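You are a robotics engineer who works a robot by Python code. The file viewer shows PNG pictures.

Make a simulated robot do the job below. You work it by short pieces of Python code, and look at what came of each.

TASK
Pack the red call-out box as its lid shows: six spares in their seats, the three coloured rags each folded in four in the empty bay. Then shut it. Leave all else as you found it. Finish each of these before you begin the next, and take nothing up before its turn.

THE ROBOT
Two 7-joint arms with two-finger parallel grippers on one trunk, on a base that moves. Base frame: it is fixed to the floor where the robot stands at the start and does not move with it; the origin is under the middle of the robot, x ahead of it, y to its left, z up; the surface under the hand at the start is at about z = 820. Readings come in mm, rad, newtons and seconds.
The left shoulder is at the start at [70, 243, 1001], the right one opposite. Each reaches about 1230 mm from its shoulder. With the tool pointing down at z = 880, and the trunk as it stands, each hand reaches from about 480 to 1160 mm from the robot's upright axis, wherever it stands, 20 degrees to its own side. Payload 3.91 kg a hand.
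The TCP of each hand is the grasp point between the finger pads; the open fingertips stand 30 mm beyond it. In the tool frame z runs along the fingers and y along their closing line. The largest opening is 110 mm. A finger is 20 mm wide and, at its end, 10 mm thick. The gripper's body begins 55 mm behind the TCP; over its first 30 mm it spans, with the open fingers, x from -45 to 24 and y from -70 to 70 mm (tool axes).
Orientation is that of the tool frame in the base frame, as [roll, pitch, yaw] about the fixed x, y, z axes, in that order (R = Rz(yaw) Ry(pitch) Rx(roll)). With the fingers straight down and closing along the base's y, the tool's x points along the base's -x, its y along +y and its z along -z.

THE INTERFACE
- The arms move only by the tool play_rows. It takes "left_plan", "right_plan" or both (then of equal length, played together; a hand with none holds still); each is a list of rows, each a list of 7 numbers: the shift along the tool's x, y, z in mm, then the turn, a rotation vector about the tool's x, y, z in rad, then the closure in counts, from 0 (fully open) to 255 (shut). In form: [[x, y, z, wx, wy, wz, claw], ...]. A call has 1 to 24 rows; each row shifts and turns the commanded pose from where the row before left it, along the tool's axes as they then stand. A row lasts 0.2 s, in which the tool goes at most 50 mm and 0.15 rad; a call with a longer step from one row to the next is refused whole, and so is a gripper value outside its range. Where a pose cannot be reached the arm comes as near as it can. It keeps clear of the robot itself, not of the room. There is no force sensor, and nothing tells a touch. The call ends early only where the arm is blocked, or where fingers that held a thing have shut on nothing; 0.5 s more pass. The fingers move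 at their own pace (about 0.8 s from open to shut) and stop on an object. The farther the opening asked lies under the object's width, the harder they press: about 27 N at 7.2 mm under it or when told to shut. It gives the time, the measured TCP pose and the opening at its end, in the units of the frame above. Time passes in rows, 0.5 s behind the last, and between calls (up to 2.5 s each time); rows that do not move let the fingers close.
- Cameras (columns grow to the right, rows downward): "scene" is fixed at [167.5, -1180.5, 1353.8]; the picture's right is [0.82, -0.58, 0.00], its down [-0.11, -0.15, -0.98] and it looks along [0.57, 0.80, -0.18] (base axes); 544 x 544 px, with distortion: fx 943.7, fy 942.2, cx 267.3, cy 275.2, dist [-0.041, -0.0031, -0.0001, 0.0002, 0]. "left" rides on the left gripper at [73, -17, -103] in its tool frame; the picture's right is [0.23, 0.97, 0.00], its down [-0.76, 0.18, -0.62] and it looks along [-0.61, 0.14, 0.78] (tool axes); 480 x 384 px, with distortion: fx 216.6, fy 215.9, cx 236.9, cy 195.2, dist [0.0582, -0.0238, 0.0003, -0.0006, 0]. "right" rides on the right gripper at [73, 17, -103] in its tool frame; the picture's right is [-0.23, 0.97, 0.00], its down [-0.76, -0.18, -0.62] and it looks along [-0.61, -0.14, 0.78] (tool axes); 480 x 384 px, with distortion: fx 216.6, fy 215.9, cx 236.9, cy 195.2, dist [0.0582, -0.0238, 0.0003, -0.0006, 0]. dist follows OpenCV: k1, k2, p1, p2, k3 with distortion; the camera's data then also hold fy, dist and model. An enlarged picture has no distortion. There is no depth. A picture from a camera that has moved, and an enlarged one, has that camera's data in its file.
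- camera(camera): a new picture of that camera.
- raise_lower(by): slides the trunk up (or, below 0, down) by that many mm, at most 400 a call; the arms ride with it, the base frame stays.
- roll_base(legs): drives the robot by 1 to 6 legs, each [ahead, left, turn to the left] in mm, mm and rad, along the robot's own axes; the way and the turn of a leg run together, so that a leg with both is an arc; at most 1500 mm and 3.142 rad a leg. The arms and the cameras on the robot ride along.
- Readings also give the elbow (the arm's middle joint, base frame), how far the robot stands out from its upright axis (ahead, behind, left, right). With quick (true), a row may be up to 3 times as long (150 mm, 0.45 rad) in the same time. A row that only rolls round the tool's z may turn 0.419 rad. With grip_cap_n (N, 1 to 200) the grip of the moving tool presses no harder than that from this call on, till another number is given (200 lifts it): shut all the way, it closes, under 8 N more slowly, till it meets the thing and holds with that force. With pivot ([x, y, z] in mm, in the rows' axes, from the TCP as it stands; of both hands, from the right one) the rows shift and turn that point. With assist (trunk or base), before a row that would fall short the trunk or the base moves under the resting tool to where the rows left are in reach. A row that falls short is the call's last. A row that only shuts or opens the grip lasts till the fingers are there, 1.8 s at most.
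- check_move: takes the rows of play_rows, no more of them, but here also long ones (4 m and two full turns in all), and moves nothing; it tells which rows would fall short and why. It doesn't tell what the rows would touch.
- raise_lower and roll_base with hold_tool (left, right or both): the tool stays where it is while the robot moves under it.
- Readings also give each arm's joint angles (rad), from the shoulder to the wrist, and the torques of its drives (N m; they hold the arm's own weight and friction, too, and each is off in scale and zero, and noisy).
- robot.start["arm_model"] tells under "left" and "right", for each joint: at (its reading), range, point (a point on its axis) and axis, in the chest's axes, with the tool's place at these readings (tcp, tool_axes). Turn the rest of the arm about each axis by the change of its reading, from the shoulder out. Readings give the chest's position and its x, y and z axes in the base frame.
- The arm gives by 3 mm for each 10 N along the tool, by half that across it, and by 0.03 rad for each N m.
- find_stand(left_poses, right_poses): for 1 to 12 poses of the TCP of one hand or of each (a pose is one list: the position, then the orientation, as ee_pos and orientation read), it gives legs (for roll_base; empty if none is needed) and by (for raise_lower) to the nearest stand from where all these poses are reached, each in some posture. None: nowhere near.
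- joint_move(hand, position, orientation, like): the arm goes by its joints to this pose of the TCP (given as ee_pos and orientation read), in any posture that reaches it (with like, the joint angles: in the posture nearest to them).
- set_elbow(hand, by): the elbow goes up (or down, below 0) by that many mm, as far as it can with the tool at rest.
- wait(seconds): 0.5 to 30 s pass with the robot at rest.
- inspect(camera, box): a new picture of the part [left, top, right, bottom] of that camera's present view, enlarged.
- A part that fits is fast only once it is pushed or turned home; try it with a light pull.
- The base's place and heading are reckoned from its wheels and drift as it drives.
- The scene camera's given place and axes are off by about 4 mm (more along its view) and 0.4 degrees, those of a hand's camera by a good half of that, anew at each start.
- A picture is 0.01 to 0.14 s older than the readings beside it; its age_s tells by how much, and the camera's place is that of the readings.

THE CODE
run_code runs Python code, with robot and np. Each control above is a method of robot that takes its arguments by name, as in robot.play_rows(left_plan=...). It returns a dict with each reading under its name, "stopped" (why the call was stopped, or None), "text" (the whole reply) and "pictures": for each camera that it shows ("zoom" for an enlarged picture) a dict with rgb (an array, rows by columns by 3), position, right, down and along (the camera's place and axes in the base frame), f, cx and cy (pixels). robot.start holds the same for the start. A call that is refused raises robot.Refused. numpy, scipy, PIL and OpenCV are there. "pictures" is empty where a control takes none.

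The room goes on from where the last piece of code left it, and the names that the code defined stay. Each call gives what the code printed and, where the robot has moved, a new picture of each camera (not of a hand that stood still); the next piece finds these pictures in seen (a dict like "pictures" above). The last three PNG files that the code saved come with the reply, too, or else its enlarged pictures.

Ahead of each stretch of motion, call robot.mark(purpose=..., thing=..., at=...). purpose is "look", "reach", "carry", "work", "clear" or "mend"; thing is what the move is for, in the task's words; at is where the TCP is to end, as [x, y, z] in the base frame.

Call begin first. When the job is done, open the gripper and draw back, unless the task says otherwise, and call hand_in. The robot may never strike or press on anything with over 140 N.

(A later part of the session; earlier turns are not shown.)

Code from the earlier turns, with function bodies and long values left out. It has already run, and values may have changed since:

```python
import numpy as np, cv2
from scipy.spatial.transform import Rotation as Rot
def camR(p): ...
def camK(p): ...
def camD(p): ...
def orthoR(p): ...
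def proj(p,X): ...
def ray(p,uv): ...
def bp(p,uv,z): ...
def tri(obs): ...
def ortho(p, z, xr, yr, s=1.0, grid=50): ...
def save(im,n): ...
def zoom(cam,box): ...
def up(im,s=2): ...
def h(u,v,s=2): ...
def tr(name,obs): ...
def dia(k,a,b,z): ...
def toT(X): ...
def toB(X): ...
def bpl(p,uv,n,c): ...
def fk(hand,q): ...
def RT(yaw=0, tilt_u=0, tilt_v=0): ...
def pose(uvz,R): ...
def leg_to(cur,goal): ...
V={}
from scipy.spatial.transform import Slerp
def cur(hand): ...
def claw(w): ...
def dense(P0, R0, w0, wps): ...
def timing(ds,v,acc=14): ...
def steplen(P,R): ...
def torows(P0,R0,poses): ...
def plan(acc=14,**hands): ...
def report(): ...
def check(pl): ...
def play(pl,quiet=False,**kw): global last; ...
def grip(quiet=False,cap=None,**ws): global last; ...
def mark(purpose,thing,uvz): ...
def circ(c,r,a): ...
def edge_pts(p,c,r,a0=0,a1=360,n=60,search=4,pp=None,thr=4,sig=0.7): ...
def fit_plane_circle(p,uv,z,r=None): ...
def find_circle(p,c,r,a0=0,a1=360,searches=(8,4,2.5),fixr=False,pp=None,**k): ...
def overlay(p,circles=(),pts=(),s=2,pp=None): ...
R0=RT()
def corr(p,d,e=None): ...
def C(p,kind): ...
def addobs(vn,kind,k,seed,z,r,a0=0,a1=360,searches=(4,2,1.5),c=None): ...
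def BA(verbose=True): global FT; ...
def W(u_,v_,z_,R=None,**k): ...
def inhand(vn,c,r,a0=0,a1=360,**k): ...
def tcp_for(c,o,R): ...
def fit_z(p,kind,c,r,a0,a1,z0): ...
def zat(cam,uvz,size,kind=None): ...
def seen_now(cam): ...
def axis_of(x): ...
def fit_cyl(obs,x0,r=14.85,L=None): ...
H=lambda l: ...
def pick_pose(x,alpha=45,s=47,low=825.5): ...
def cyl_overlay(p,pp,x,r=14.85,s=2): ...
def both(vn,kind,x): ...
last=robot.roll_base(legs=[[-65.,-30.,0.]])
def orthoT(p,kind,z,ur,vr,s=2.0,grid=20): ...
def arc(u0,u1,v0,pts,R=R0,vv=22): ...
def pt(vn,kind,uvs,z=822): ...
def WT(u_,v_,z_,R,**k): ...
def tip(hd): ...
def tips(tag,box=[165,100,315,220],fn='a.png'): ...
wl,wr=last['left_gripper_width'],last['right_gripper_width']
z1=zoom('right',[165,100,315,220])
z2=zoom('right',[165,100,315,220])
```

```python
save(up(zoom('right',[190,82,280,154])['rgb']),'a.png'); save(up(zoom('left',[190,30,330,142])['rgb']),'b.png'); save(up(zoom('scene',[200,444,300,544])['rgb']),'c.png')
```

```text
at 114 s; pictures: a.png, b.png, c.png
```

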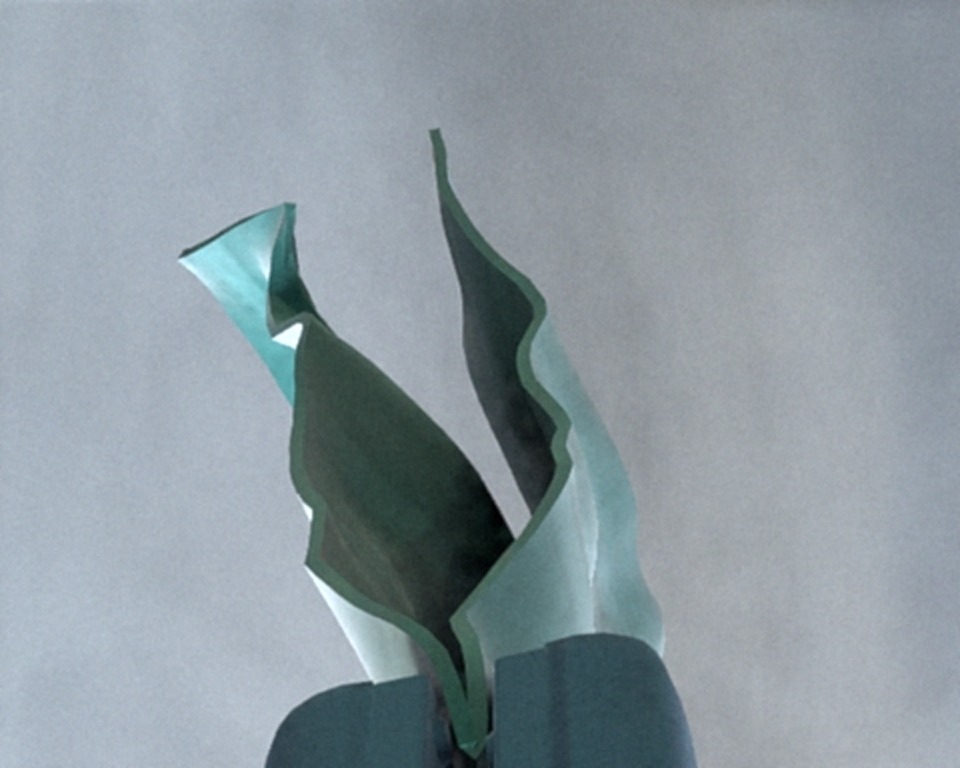

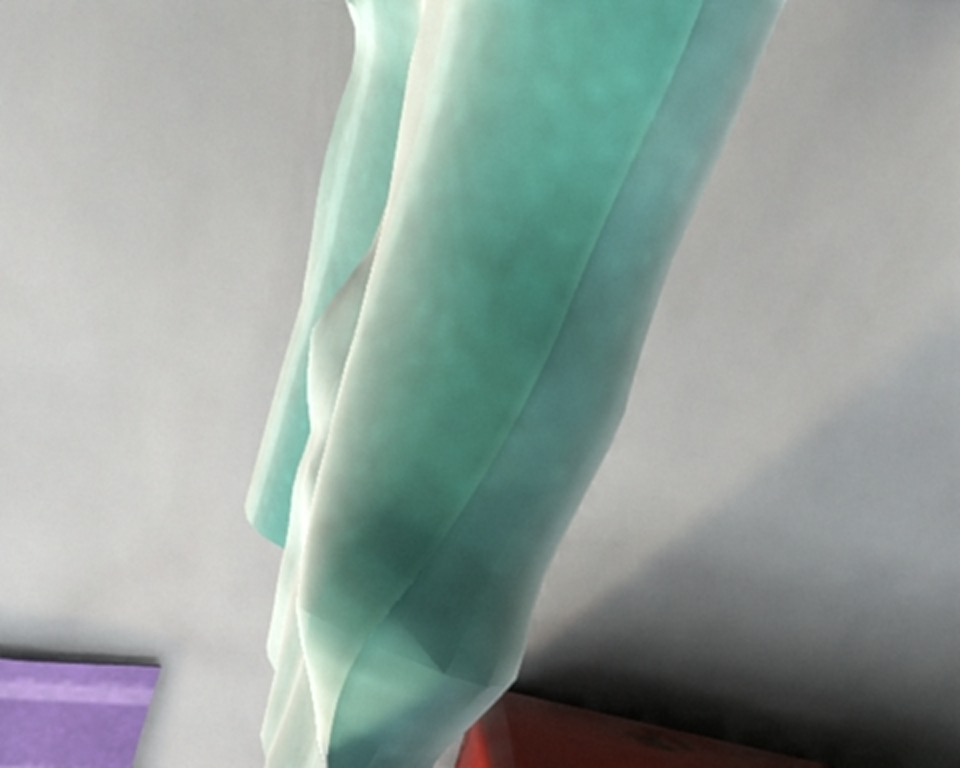

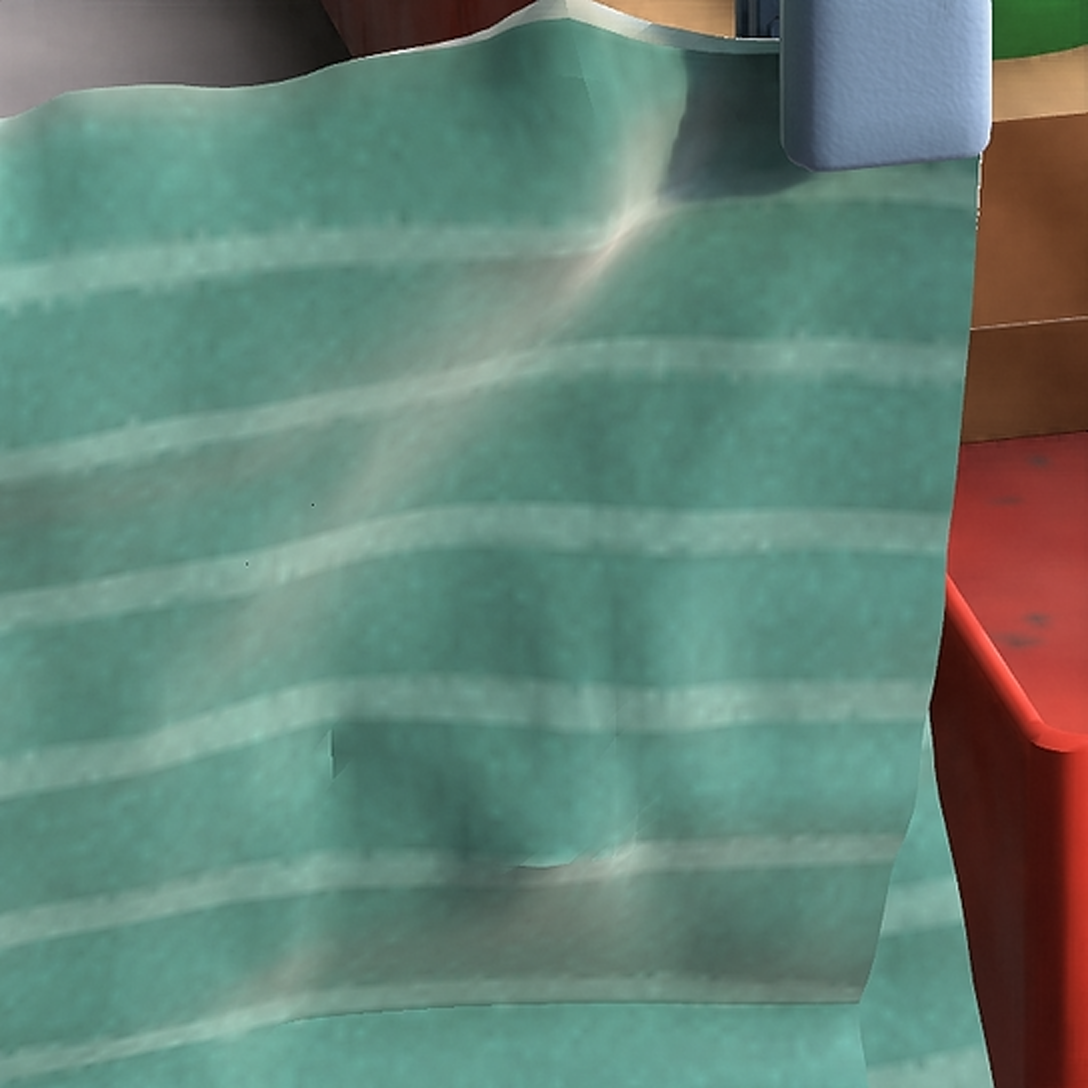

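```python
Rm15=RT(0,0,-15)
pl=plan(acc=8,left=[WT(832,-45,935,R0,r=25,v=22),WT(831,48,838,RT(0,0,-12),r=15,v=22),WT(831,68,828,Rm15,v=12)],
              right=[WT(599,-45,935,R0,r=25,v=22),WT(598,48,838,RT(0,0,-12),r=15,v=22),WT(598,68,828,Rm15,v=12)]); check(pl)
mark('mend','teal rag',[831,75,857])
play(pl)
tips('44',[60,40,360,280],'a.png')
save(up(zoom('scene',[20,404,300,544])['rgb']),'c.png')
```

```text
14 rows; every row is in reach
left T [831.7  75.  856.5] w 3.0  err [ 0.7 -0.7 -0.5] rot [-0.002  0.002 -0.005] q [1.96, 0.78, -1.99, 1.9, 1.93, -1.14, 0.99]
right T [597.6  76.8 856.1] w 2.5  err [-0.4  1.1 -0.9] rot [ 0.005 -0.002  0.   ] q [2.31, -0.02, -2.1, 2.02, -0.97, 1.13, -1.53]
at 118 s; pictures: scene, right, left, a.png, c.png
```

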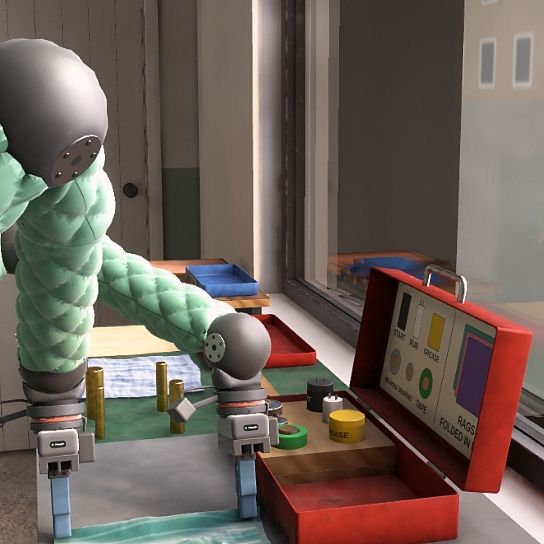

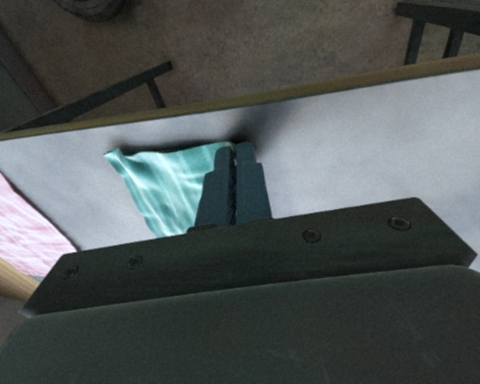

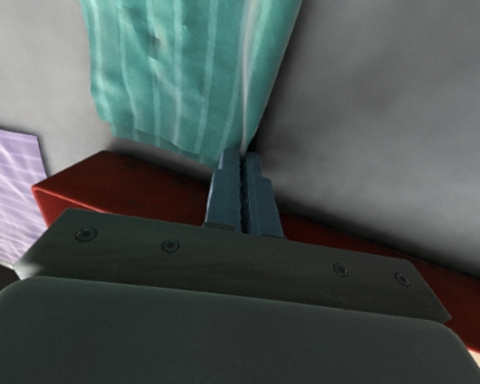

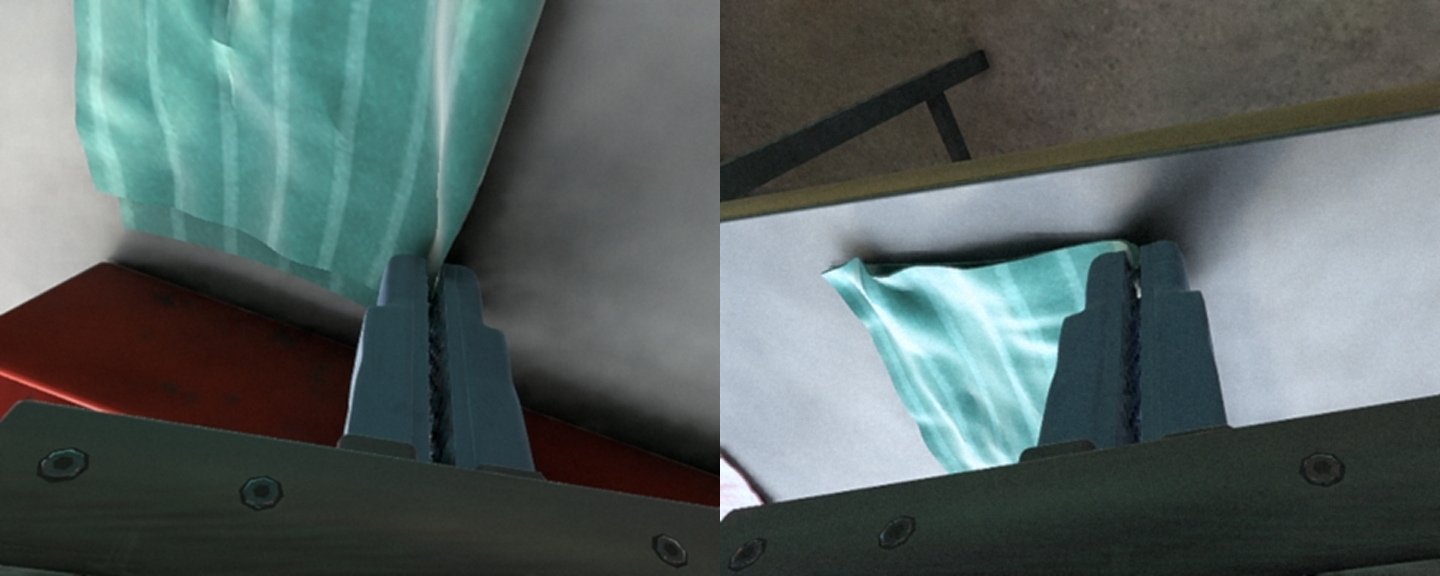

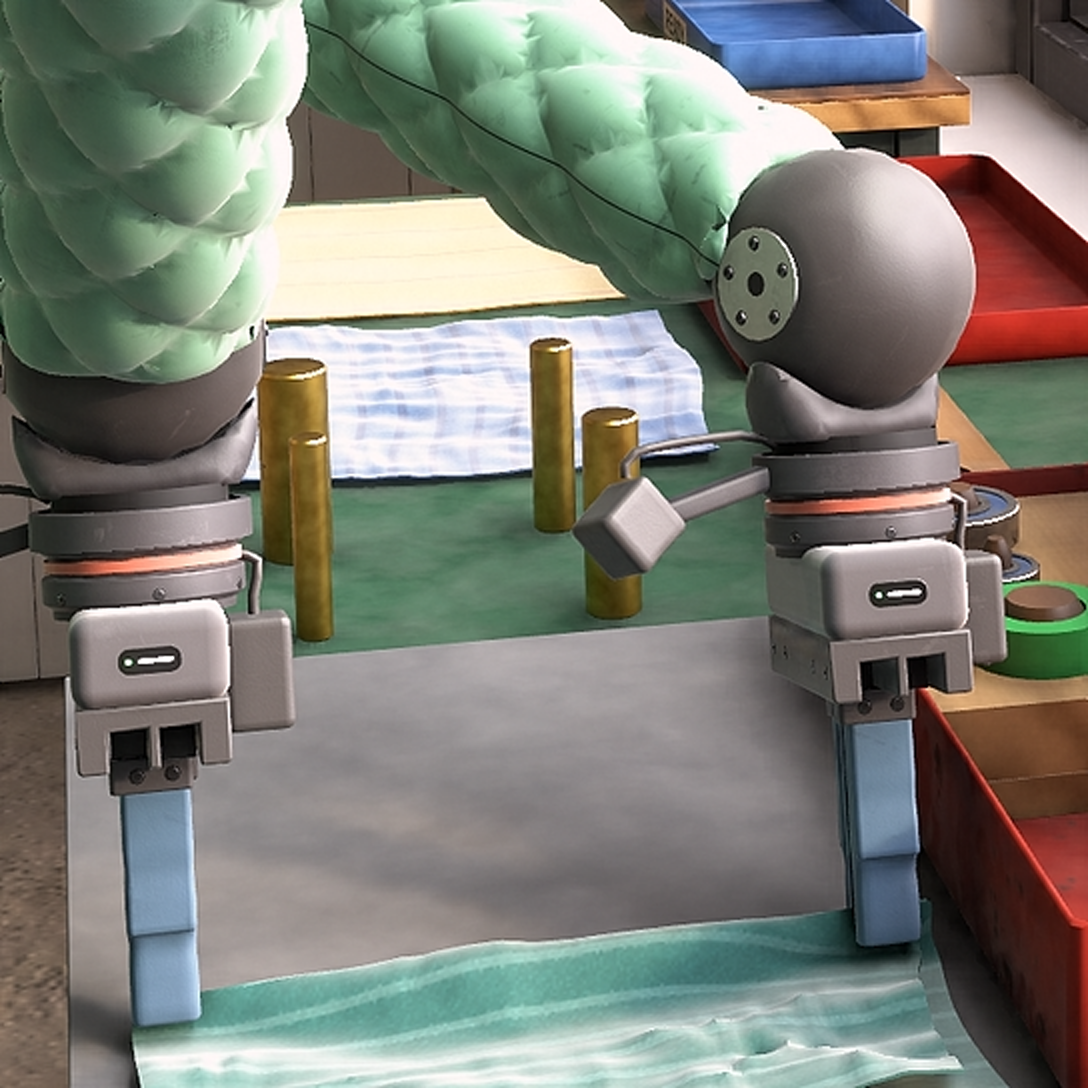

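```python
RL=RT(-90,0,-10); RR=RT(-90,0,14)
mark('clear','teal rag',[831,100,870])
play(plan(acc=4,left=[WT(831,78,828.5,Rm15,w=26,v=4),WT(831,92,833,Rm15,v=6)],right=[WT(598,78,828.5,Rm15,w=26,v=4),WT(598,92,833,Rm15,v=6)]),quiet=True)
def mid(Ra,Rb,t): return Slerp([0,1],Rot.from_matrix([Ra,Rb]))([t]).as_matrix()[0]
pl=plan(left=[WT(815,100,905,mid(Rm15,RL,.1),r=40),WT(775,110,935,mid(Rm15,RL,.55),r=40),WT(722,85,930,RL,w=32)],
        right=[WT(598,75,905,mid(Rm15,RR,.1),r=40),WT(625,-40,935,mid(Rm15,RR,.55),r=40),WT(715,-45,930,RR,w=32)]); check(pl)
# rough clearance between the two hands
def handpts(P,R,hd):
    s=1 if hd=='right' else -1
    S=[((0,0,15),16),((0,0,-25),22),((0,50,-75),30),((0,-50,-75),30),((0,0,-75),30),((-30,0,-78),20),((0,0,-125),36),((0,0,-190),45),((80,17*s,-112),20),((50,10*s,-125),14)]
    return np.array([P+R@np.array(c,float) for c,r in S]),np.array([r for c,r in S],float)
def gap(pl):
    out=[]
    n=len(next(iter(pl.values()))[1])
    for i in range(n):
        ps={hd:(pl[hd][1][i][:2] if hd in pl else cur(hd)) for hd in ['left','right']}
        A,ra=handpts(*ps['left'],'left');B,rb=handpts(*ps['right'],'right')
        out.append((np.linalg.norm(A[:,None]-B[None],axis=2)-ra[:,None]-rb[None]).min())
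    return np.round(out)
print(gap(pl))
```

```text
16 rows; every row is in reach
[87. 81. 74. 67. 61. 71. 55. 50. 51. 59. 56. 49. 55. 48. 48. 49.]
at 120 s; pictures: scene, right, left
```

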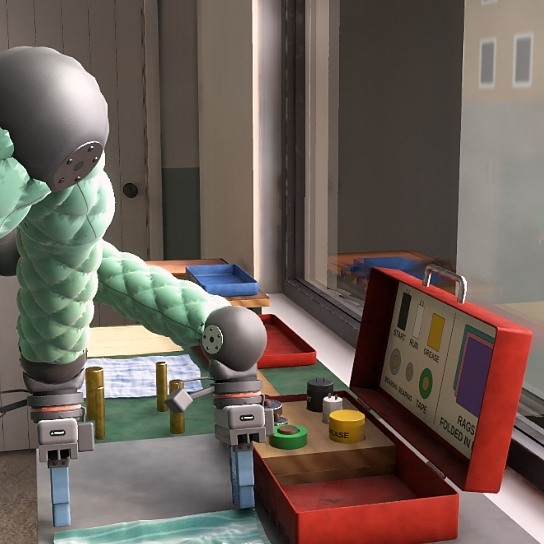

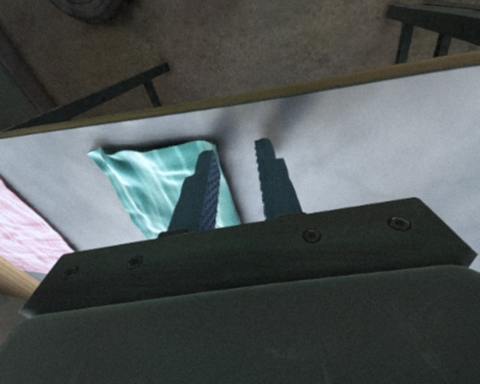

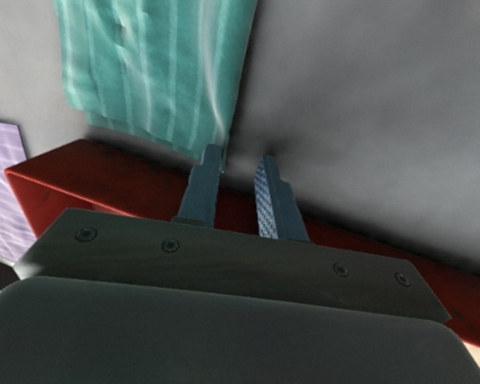

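```python
mark('reach','teal rag',[718,70,851])
play(pl); print(toT(last['left_elbow']).round(0),toT(last['right_elbow']).round(0))
V['L45']=seen_now('left'); V['R45']=seen_now('right')
save(orthoT(V['L45'],'left',824,(560,880),(-120,140),3),'a.png'); save(orthoT(V['R45'],'right',824,(560,880),(-120,140),3),'b.png')
```

```text
left T [722.6  90.2 958.9] w 32.0  err [ 0.6  0.  -0.6] rot [-0.007  0.     0.002] q [2.02, 0.91, -1.78, 2.12, 1.94, -1.39, -0.4]
right T [715.1 -50.9 957.8] w 32.2  err [ 0.1  1.4 -1.3] rot [-0.     0.003 -0.002] q [2.46, 0.37, -2.3, 2.04, -0.74, 0.81, -0.49]
[ 489.  571. 1150.] [ 501. -490. 1385.]
at 124 s; pictures: scene, right, left, a.png, b.png
```

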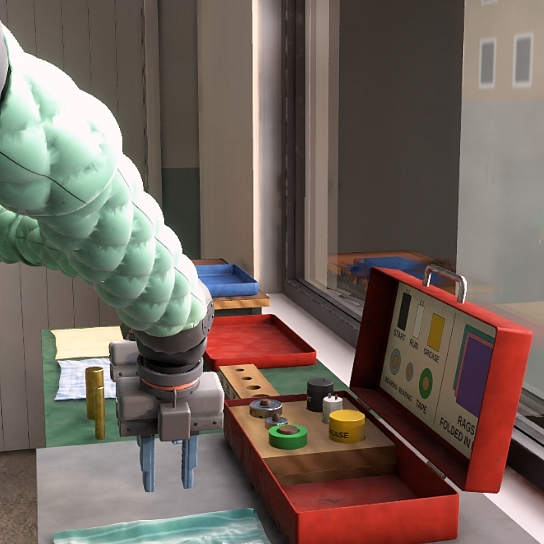

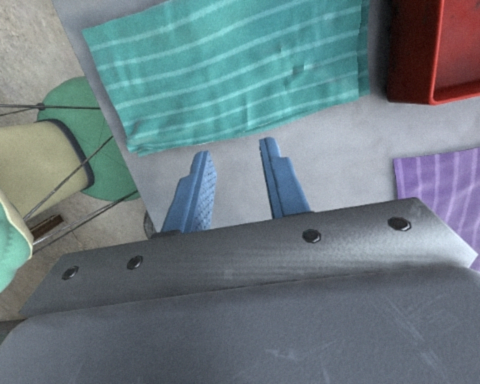

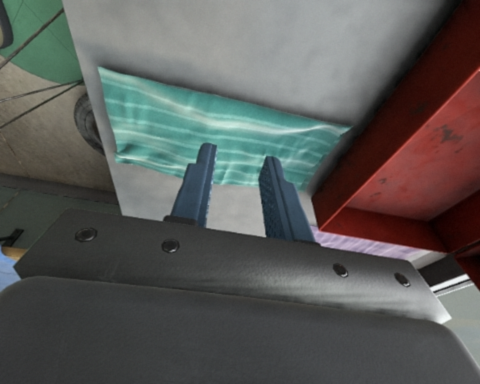

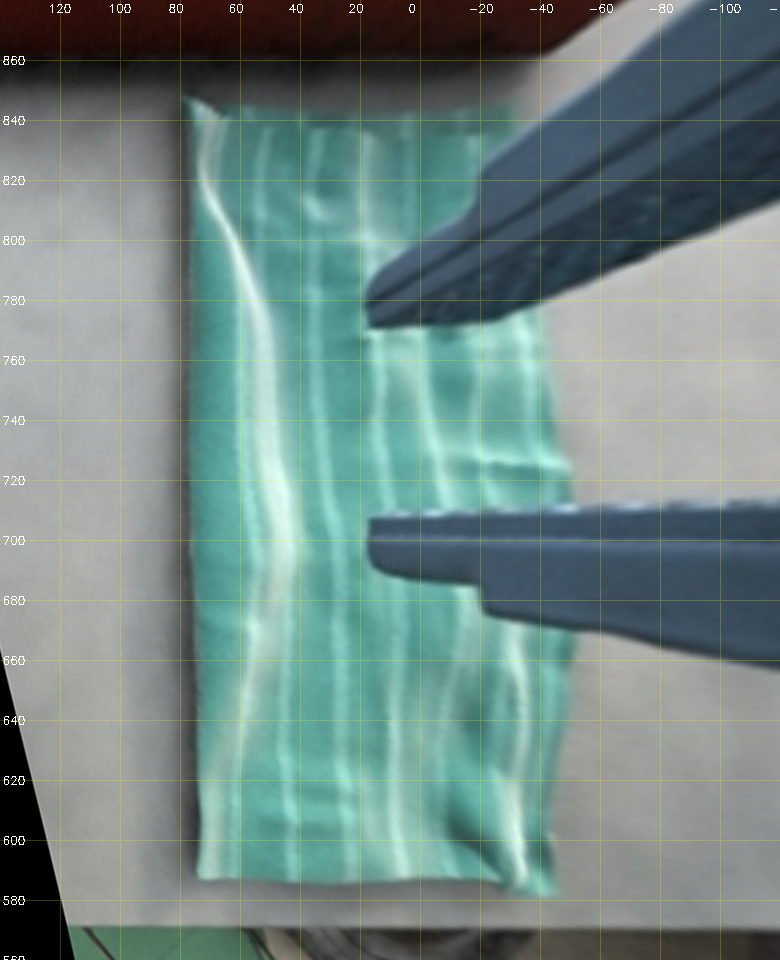

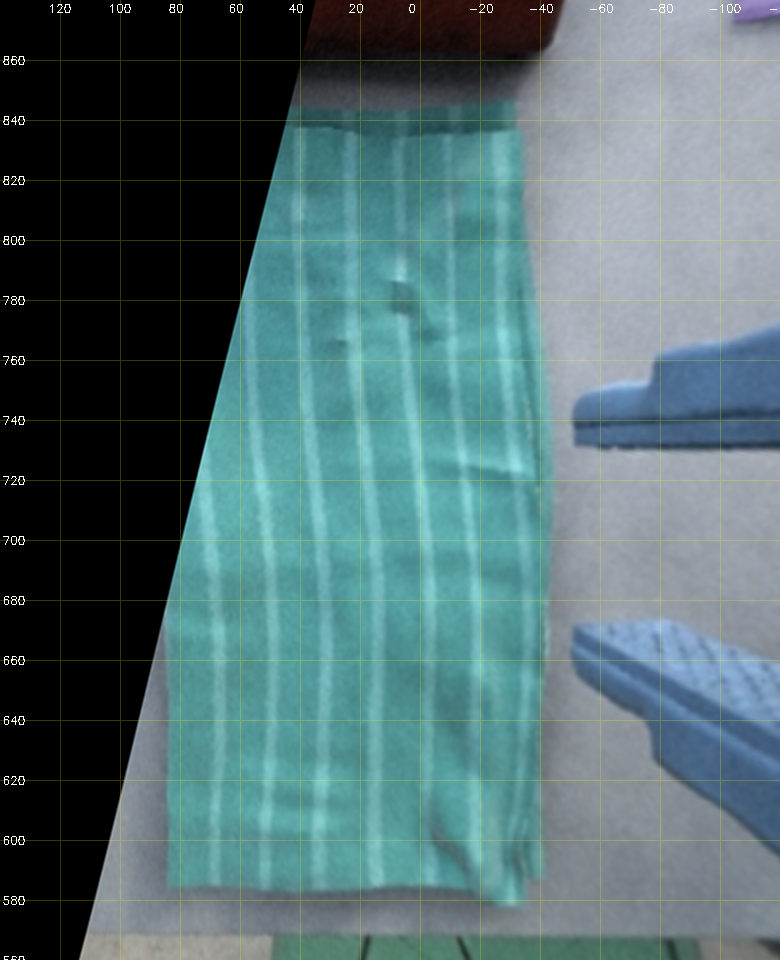

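```python
for a,b,vl,vr in [(14,10,65,-26),(18,10,65,-26),(20,10,65,-26),(18,14,65,-26),(20,14,65,-26)]:
    RL=RT(-90,0,-b); RR=RT(-90,0,a)
    pl=plan(left=[WT(714,vl,840,RL,r=5),WT(714,vl,819+10*np.sin(np.radians(b)),RL,v=10)],right=[WT(714,vr,840,RR,r=5),WT(714,vr,819+10*np.sin(np.radians(a)),RR,v=10)])
    print(a,b,gap(pl)[-1],end=' '); check(pl)
```

```text
14 10 21.0 7 rows; every row is in reach
18 10 31.0 7 rows; every row is in reach
20 10 36.0 7 rows; every row is in reach
18 14 36.0 7 rows; every row is in reach
20 14 41.0 7 rows; every row is in reach
at 124 s; pictures: scene
```

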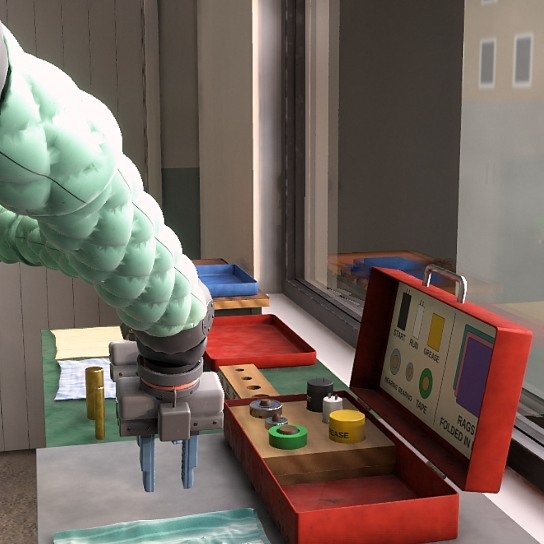

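```python
RL=RT(-90,0,-10); RR=RT(-90,0,15)
pl=plan(left=[WT(714,64,842,RL,r=8),WT(714,64,820.3,RL,v=10)],right=[WT(714,-25,843,RR,r=8),WT(714,-25,820.8,RR,v=10)])
mark('reach','teal rag',[714,69,851])
play(pl)
tips('46',[140,80,330,232])
mark('work','teal rag',[714,69,851])
grip(left=0,right=0)
tips('47',[140,80,330,232],'b.png')
```

```text
left T [714.7  69.  852.9] w 31.8  err [ 0.7 -0.2  3.1] rot [-0.006 -0.002 -0.007] q [1.89, 0.88, -1.85, 2.17, 1.77, -1.26, -0.34]
right T [713.4 -32.1 853.8] w 29.0  err [-0.6  0.7  4. ] rot [-0.002 -0.    -0.   ] q [2.33, 0.3, -2.34, 2.07, -0.92, 0.64, -0.38]
left T [714.9  69.5 852.9] w 4.2  err [0.9 0.3 3.1] rot [-0.008 -0.005 -0.006] q [1.89, 0.88, -1.85, 2.17, 1.77, -1.26, -0.34]
right T [713.5 -32.2 853.9] w 4.5  err [-0.5  0.6  4.1] rot [ 0.005 -0.003 -0.001] q [2.33, 0.31, -2.34, 2.07, -0.92, 0.63, -0.38]
at 131 s; pictures: scene, right, left, a.png, b.png
```

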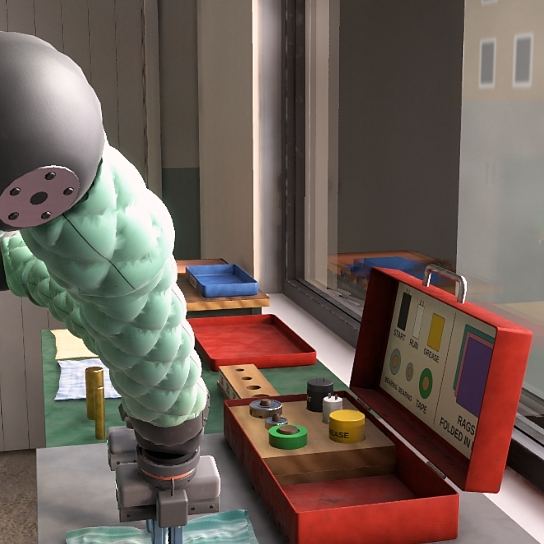

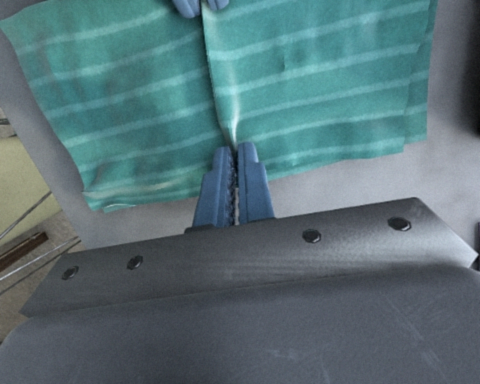

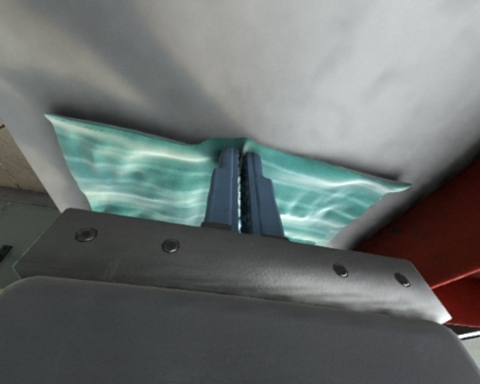

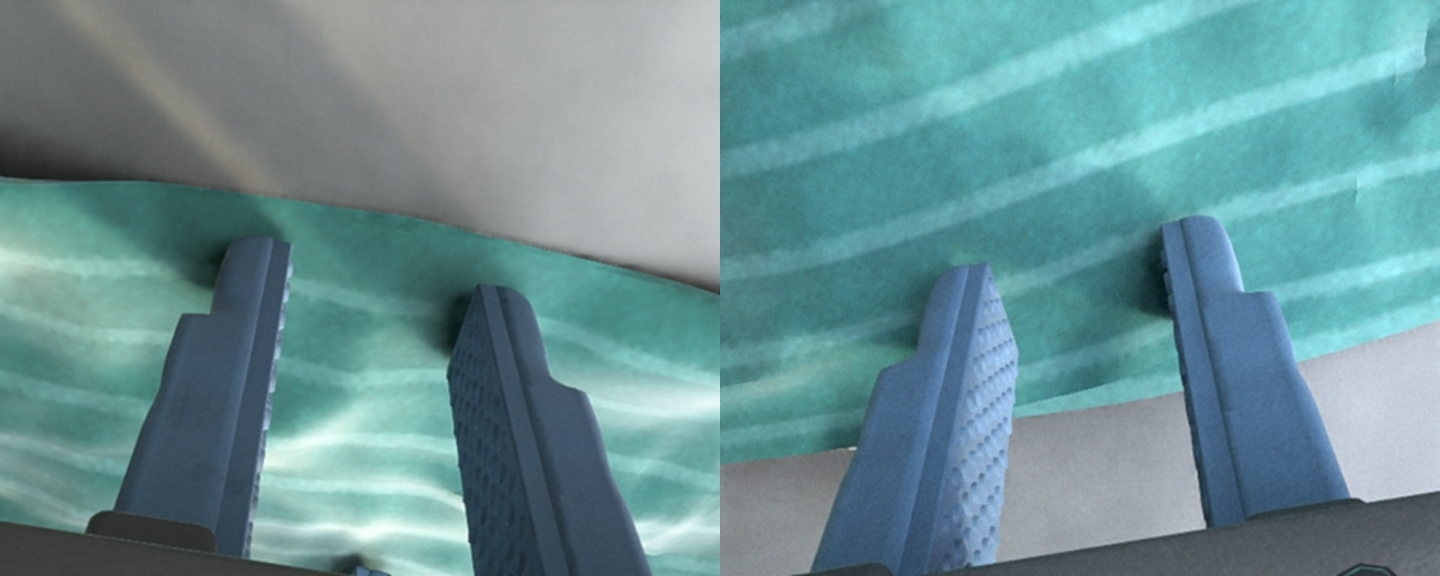

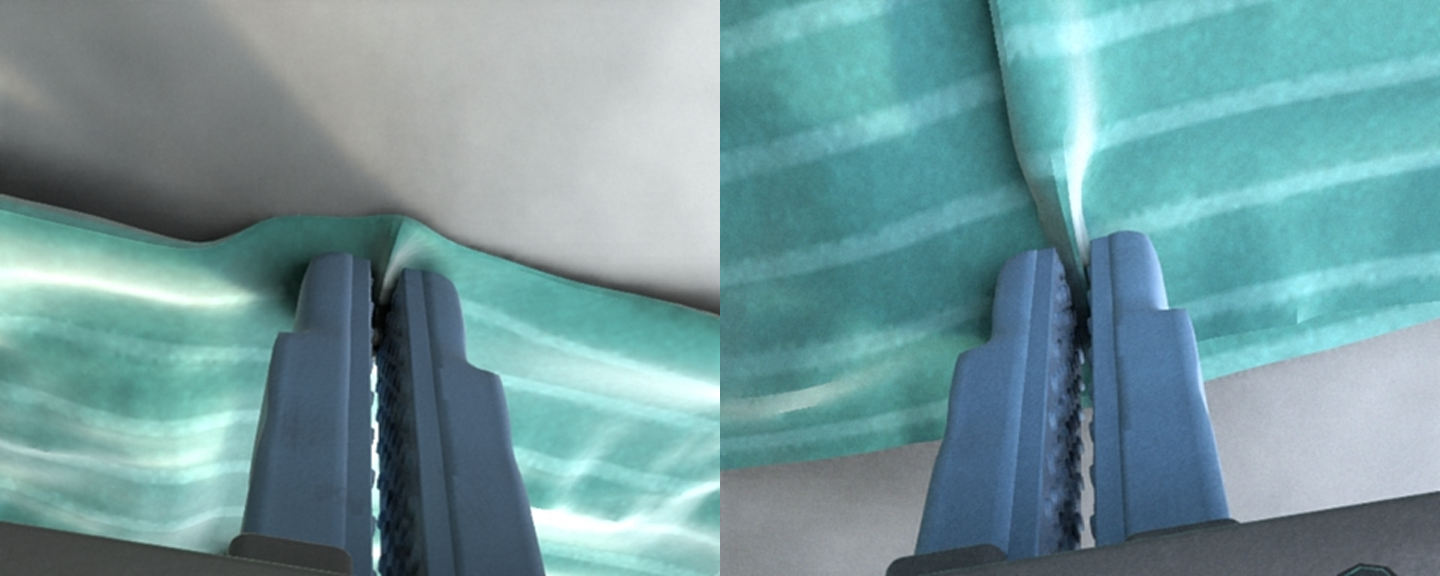

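```python
def pair(u_,vc,z_,tu=0,D=89,**k):
    return WT(u_,vc+D/2,z_,RT(-90,tu,-10),**k),WT(u_,vc-D/2,z_+.5,RT(-90,tu,15),**k)
def pairplan(pts,acc=8):
    L,Rr=zip(*pts); return plan(acc=acc,left=list(L),right=list(Rr))
pl=pairplan([pair(714,19.5,945,0,r=40,v=26),pair(770,36,1020,4,v=26)]); check(pl); print(gap(pl))
mark('carry','teal rag',[900,104,860])
play(pl)
tips('48',[90,0,390,240],'a.png')
save(up(zoom('scene',[80,344,280,544])['rgb']),'c.png')
```

```text
12 rows; every row is in reach
[21. 21. 21. 21. 21. 21. 21. 22. 22. 22. 22. 22.]
left T [ 768.6   86.3 1048.3] w 2.0  err [ 0.6  0.6 -1.2] rot [-0.002  0.002  0.002] q [2.09, 0.85, -1.73, 1.98, 1.98, -1.46, -0.46]
right T [ 767.8  -14.9 1048.6] w 4.5  err [-0.2  1.3 -0.8] rot [ 0.001 -0.001 -0.   ] q [2.44, 0.36, -2.17, 1.87, -0.76, 0.95, -0.5]
at 135 s; pictures: scene, right, left, a.png, c.png
```

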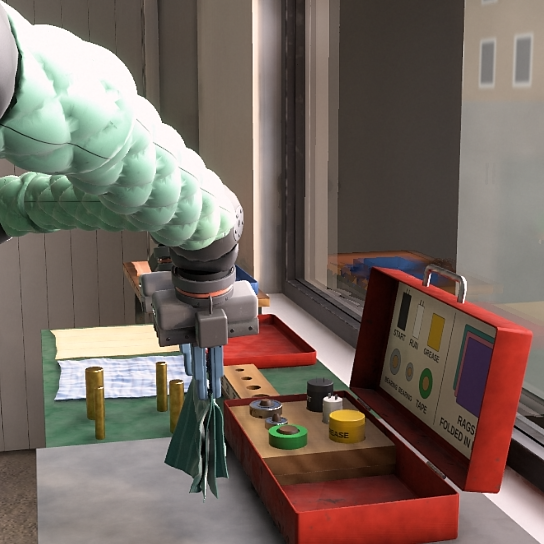

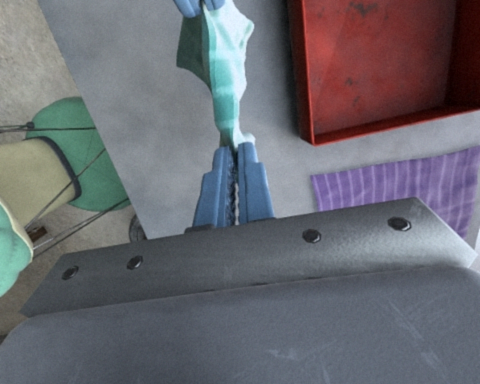

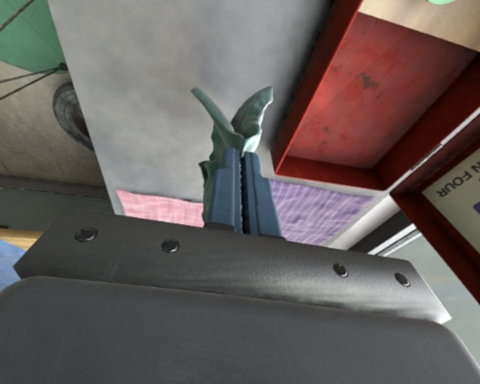

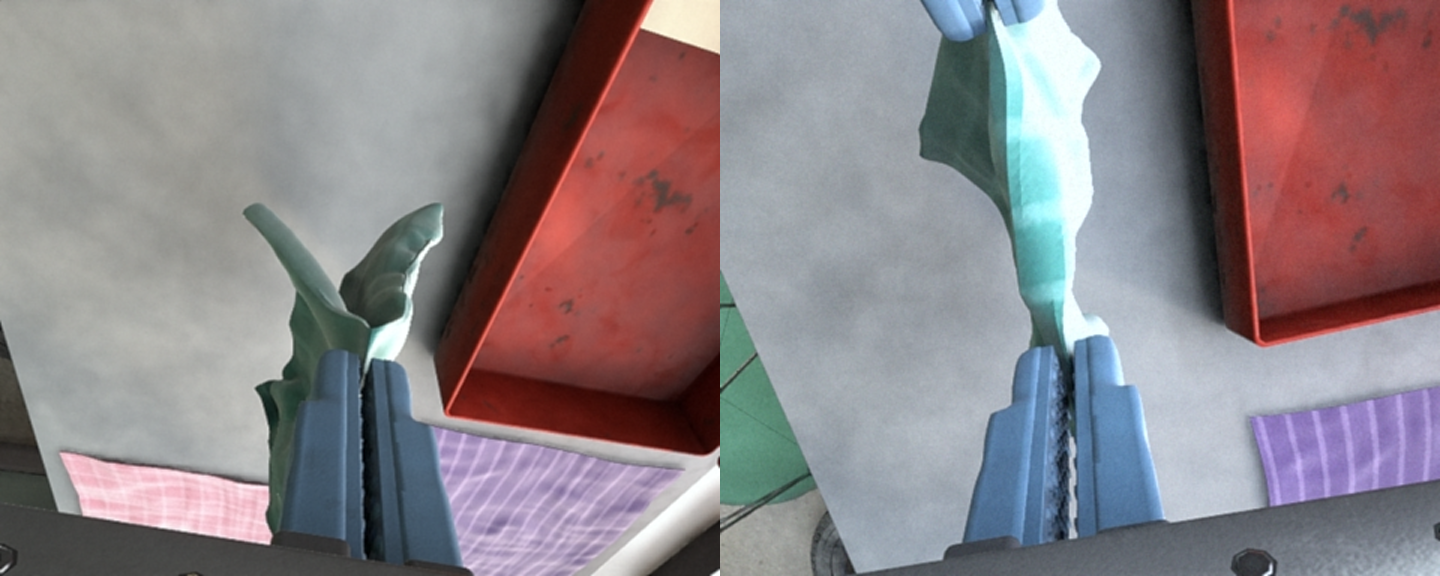

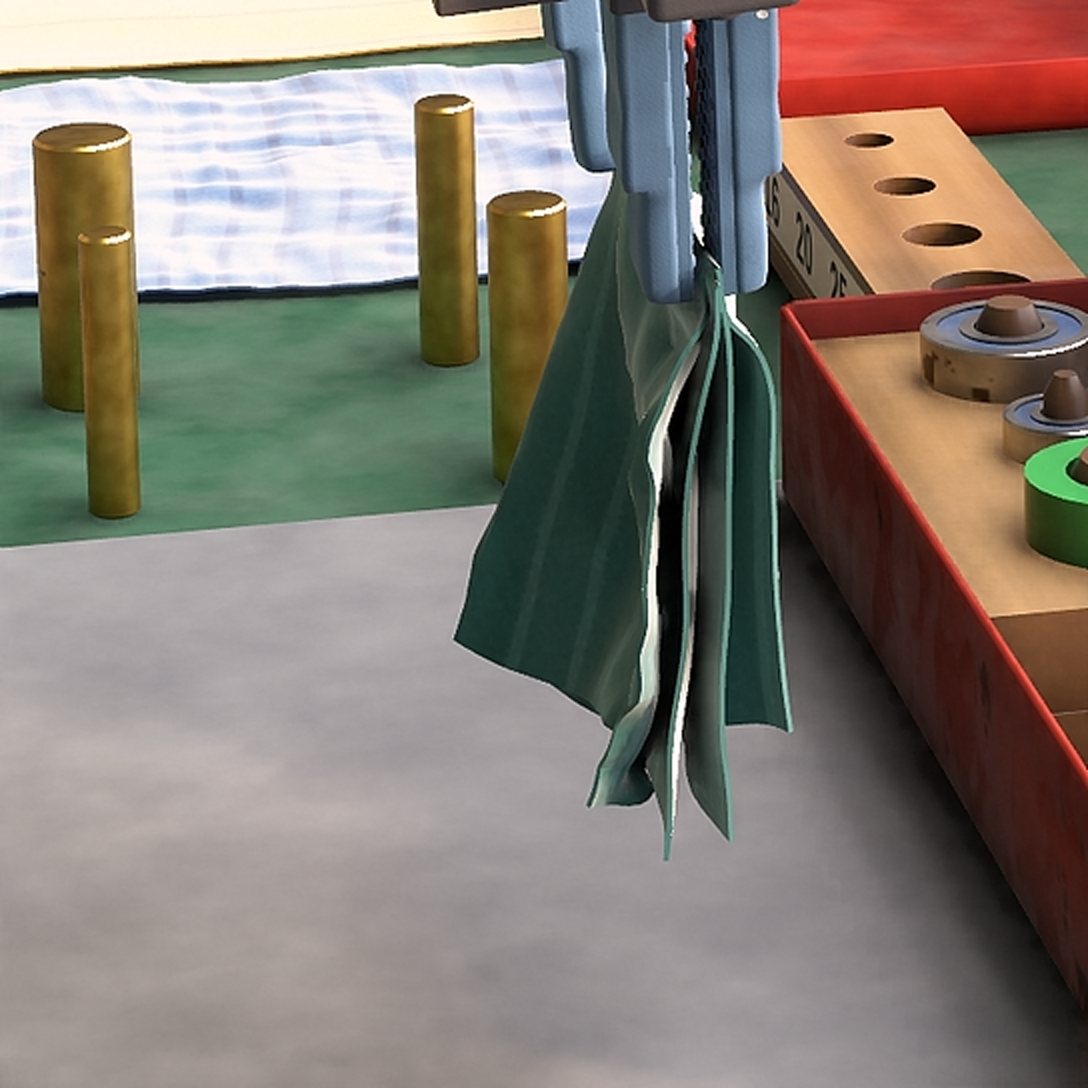

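```python
pl=pairplan([pair(862,66,990,2,r=30,v=26),pair(945,70,952,0,r=30,v=22),pair(998,70,900,0,r=25,v=18),pair(1008,70,850,0,r=12,v=16),pair(1017,70,833,0,v=10)]); check(pl); print(gap(pl))
mark('carry','teal rag',[1017,119,862])
play(pl); print(toT(last['left_elbow']).round(0),toT(last['right_elbow']).round(0))
tips('49',[0,0,380,304],'a.png')
save(up(zoom('scene',[260,354,450,544])['rgb']),'c.png')
```

```text
20 rows; every row is in reach
[22. 22. 22. 22. 22. 22. 22. 21. 21. 21. 21. 21. 21. 21. 21. 21. 21. 21.
 21. 21.]
left T [1017.3  119.2  864.1] w 2.0  err [ 0.3 -0.5  1.6] rot [-0.003 -0.002 -0.002] q [1.79, 0.63, -1.81, 1.38, 1.89, -1.37, -0.86]
right T [1016.3   19.3  863.6] w 4.5  err [-0.7  1.6  1.1] rot [ 0.007 -0.002  0.004] q [1.99, 0.14, -2.2, 1.22, -0.76, 1.04, -0.83]
[ 610.  454. 1091.] [ 660. -367. 1200.]
at 141 s; pictures: scene, right, left, a.png, c.png
```

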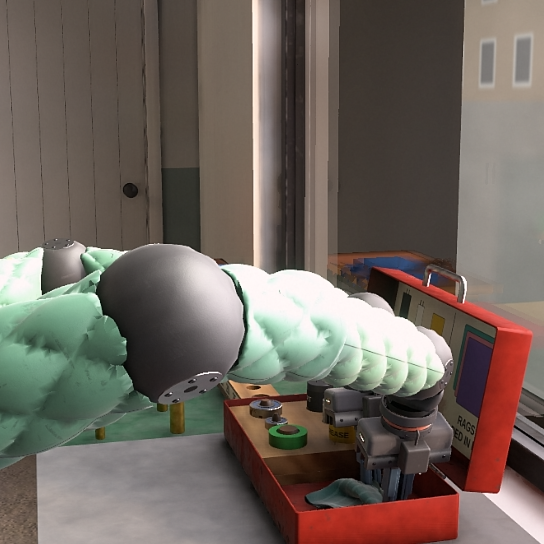

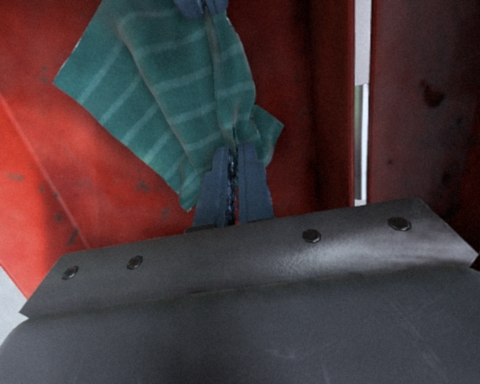

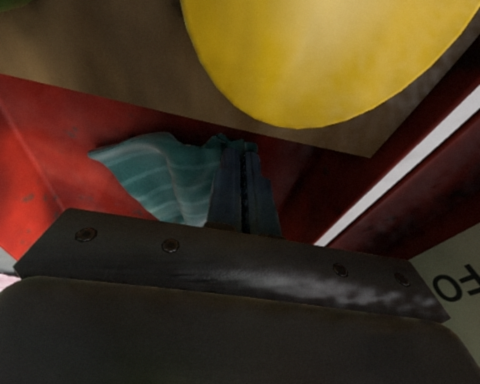

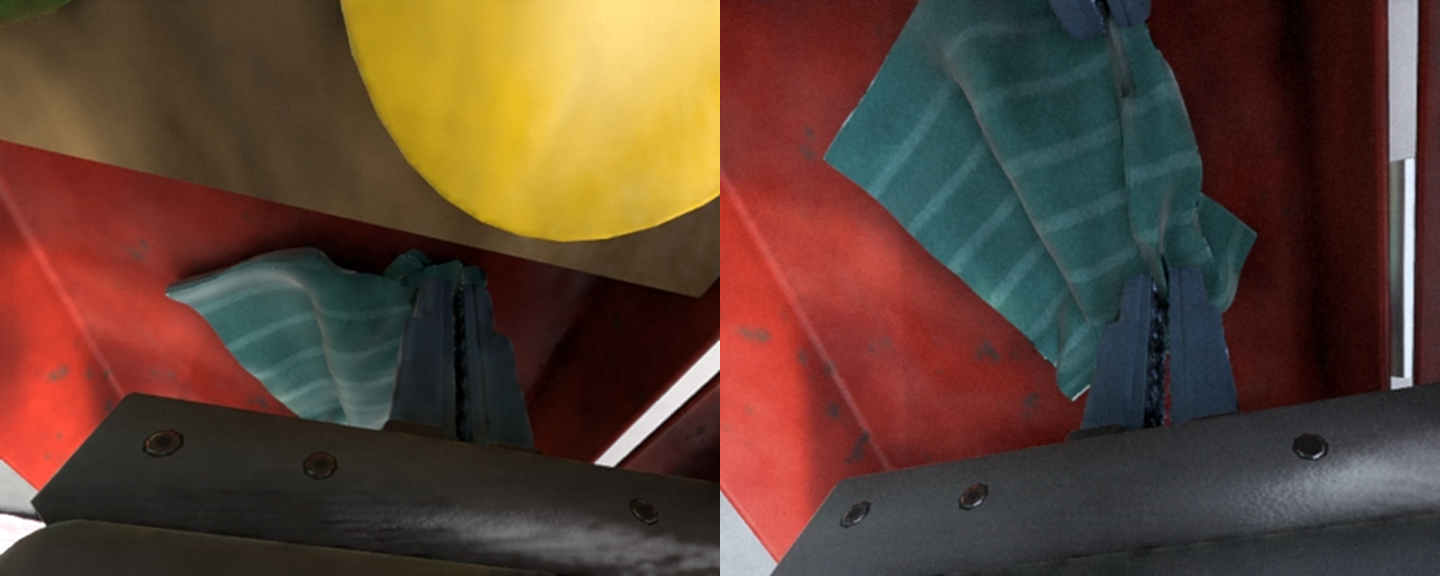

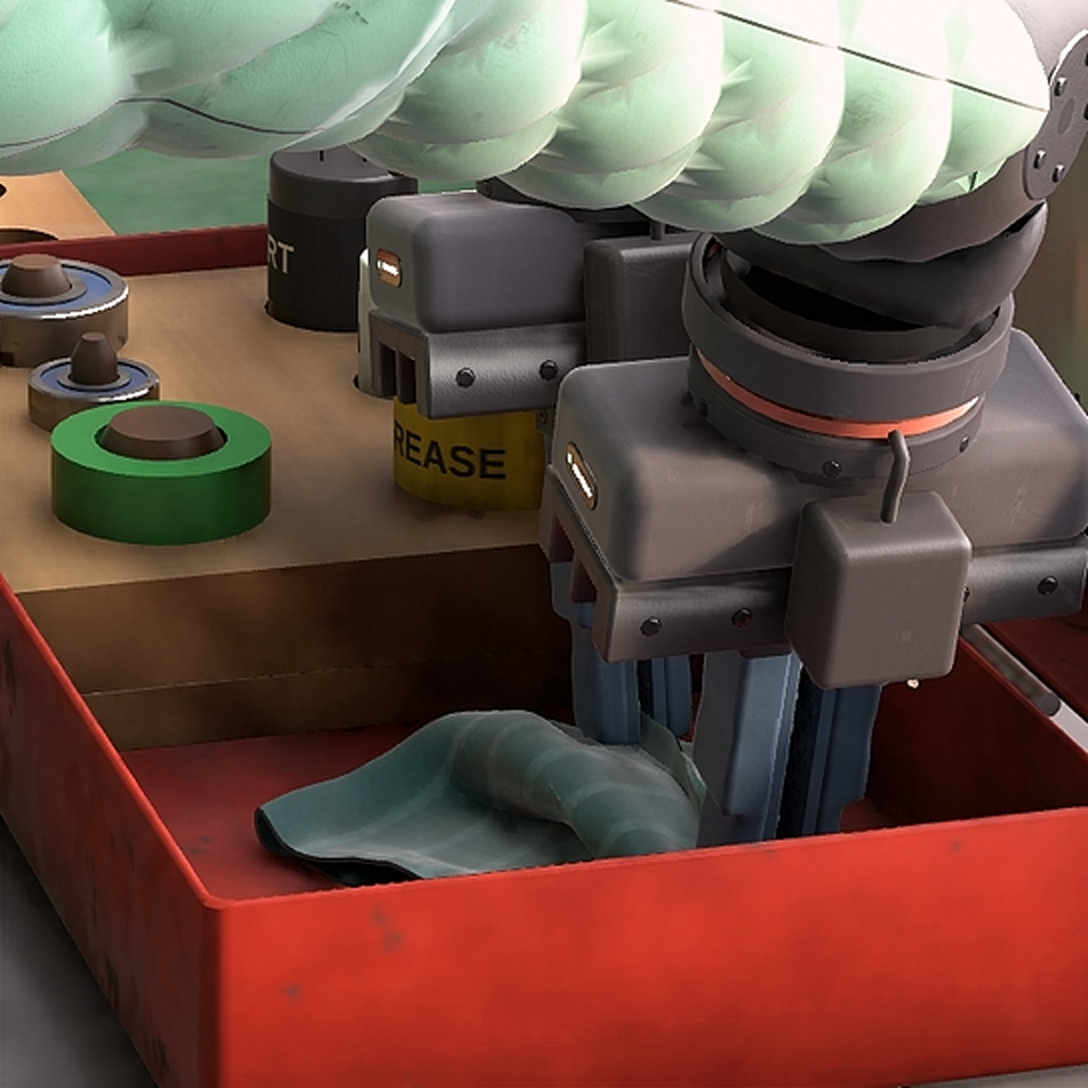

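```python
pl=pairplan([pair(1000,70,940,0,r=40,v=24),pair(940,70,1015,0,r=40,v=24),pair(845,70,1012,0,v=20)],acc=6); check(pl)
mark('mend','teal rag',[845,119,1042])
play(pl)
save(up(zoom('scene',[130,344,330,544])['rgb']),'c.png')
tips('50',[90,0,390,240],'a.png')
```

```text
17 rows; every row is in reach
left T [ 845.9  120.1 1041.4] w 2.0  err [ 0.9  0.4 -0.1] rot [-0.001 -0.002 -0.002] q [2.03, 0.82, -1.74, 1.78, 2.0, -1.53, -0.62]
right T [ 845.2   19.2 1040.5] w 4.5  err [ 0.2  1.5 -1. ] rot [-0.004  0.002  0.002] q [2.32, 0.27, -2.14, 1.63, -0.7, 1.06, -0.6]
at 146 s; pictures: scene, right, left, c.png, a.png
```

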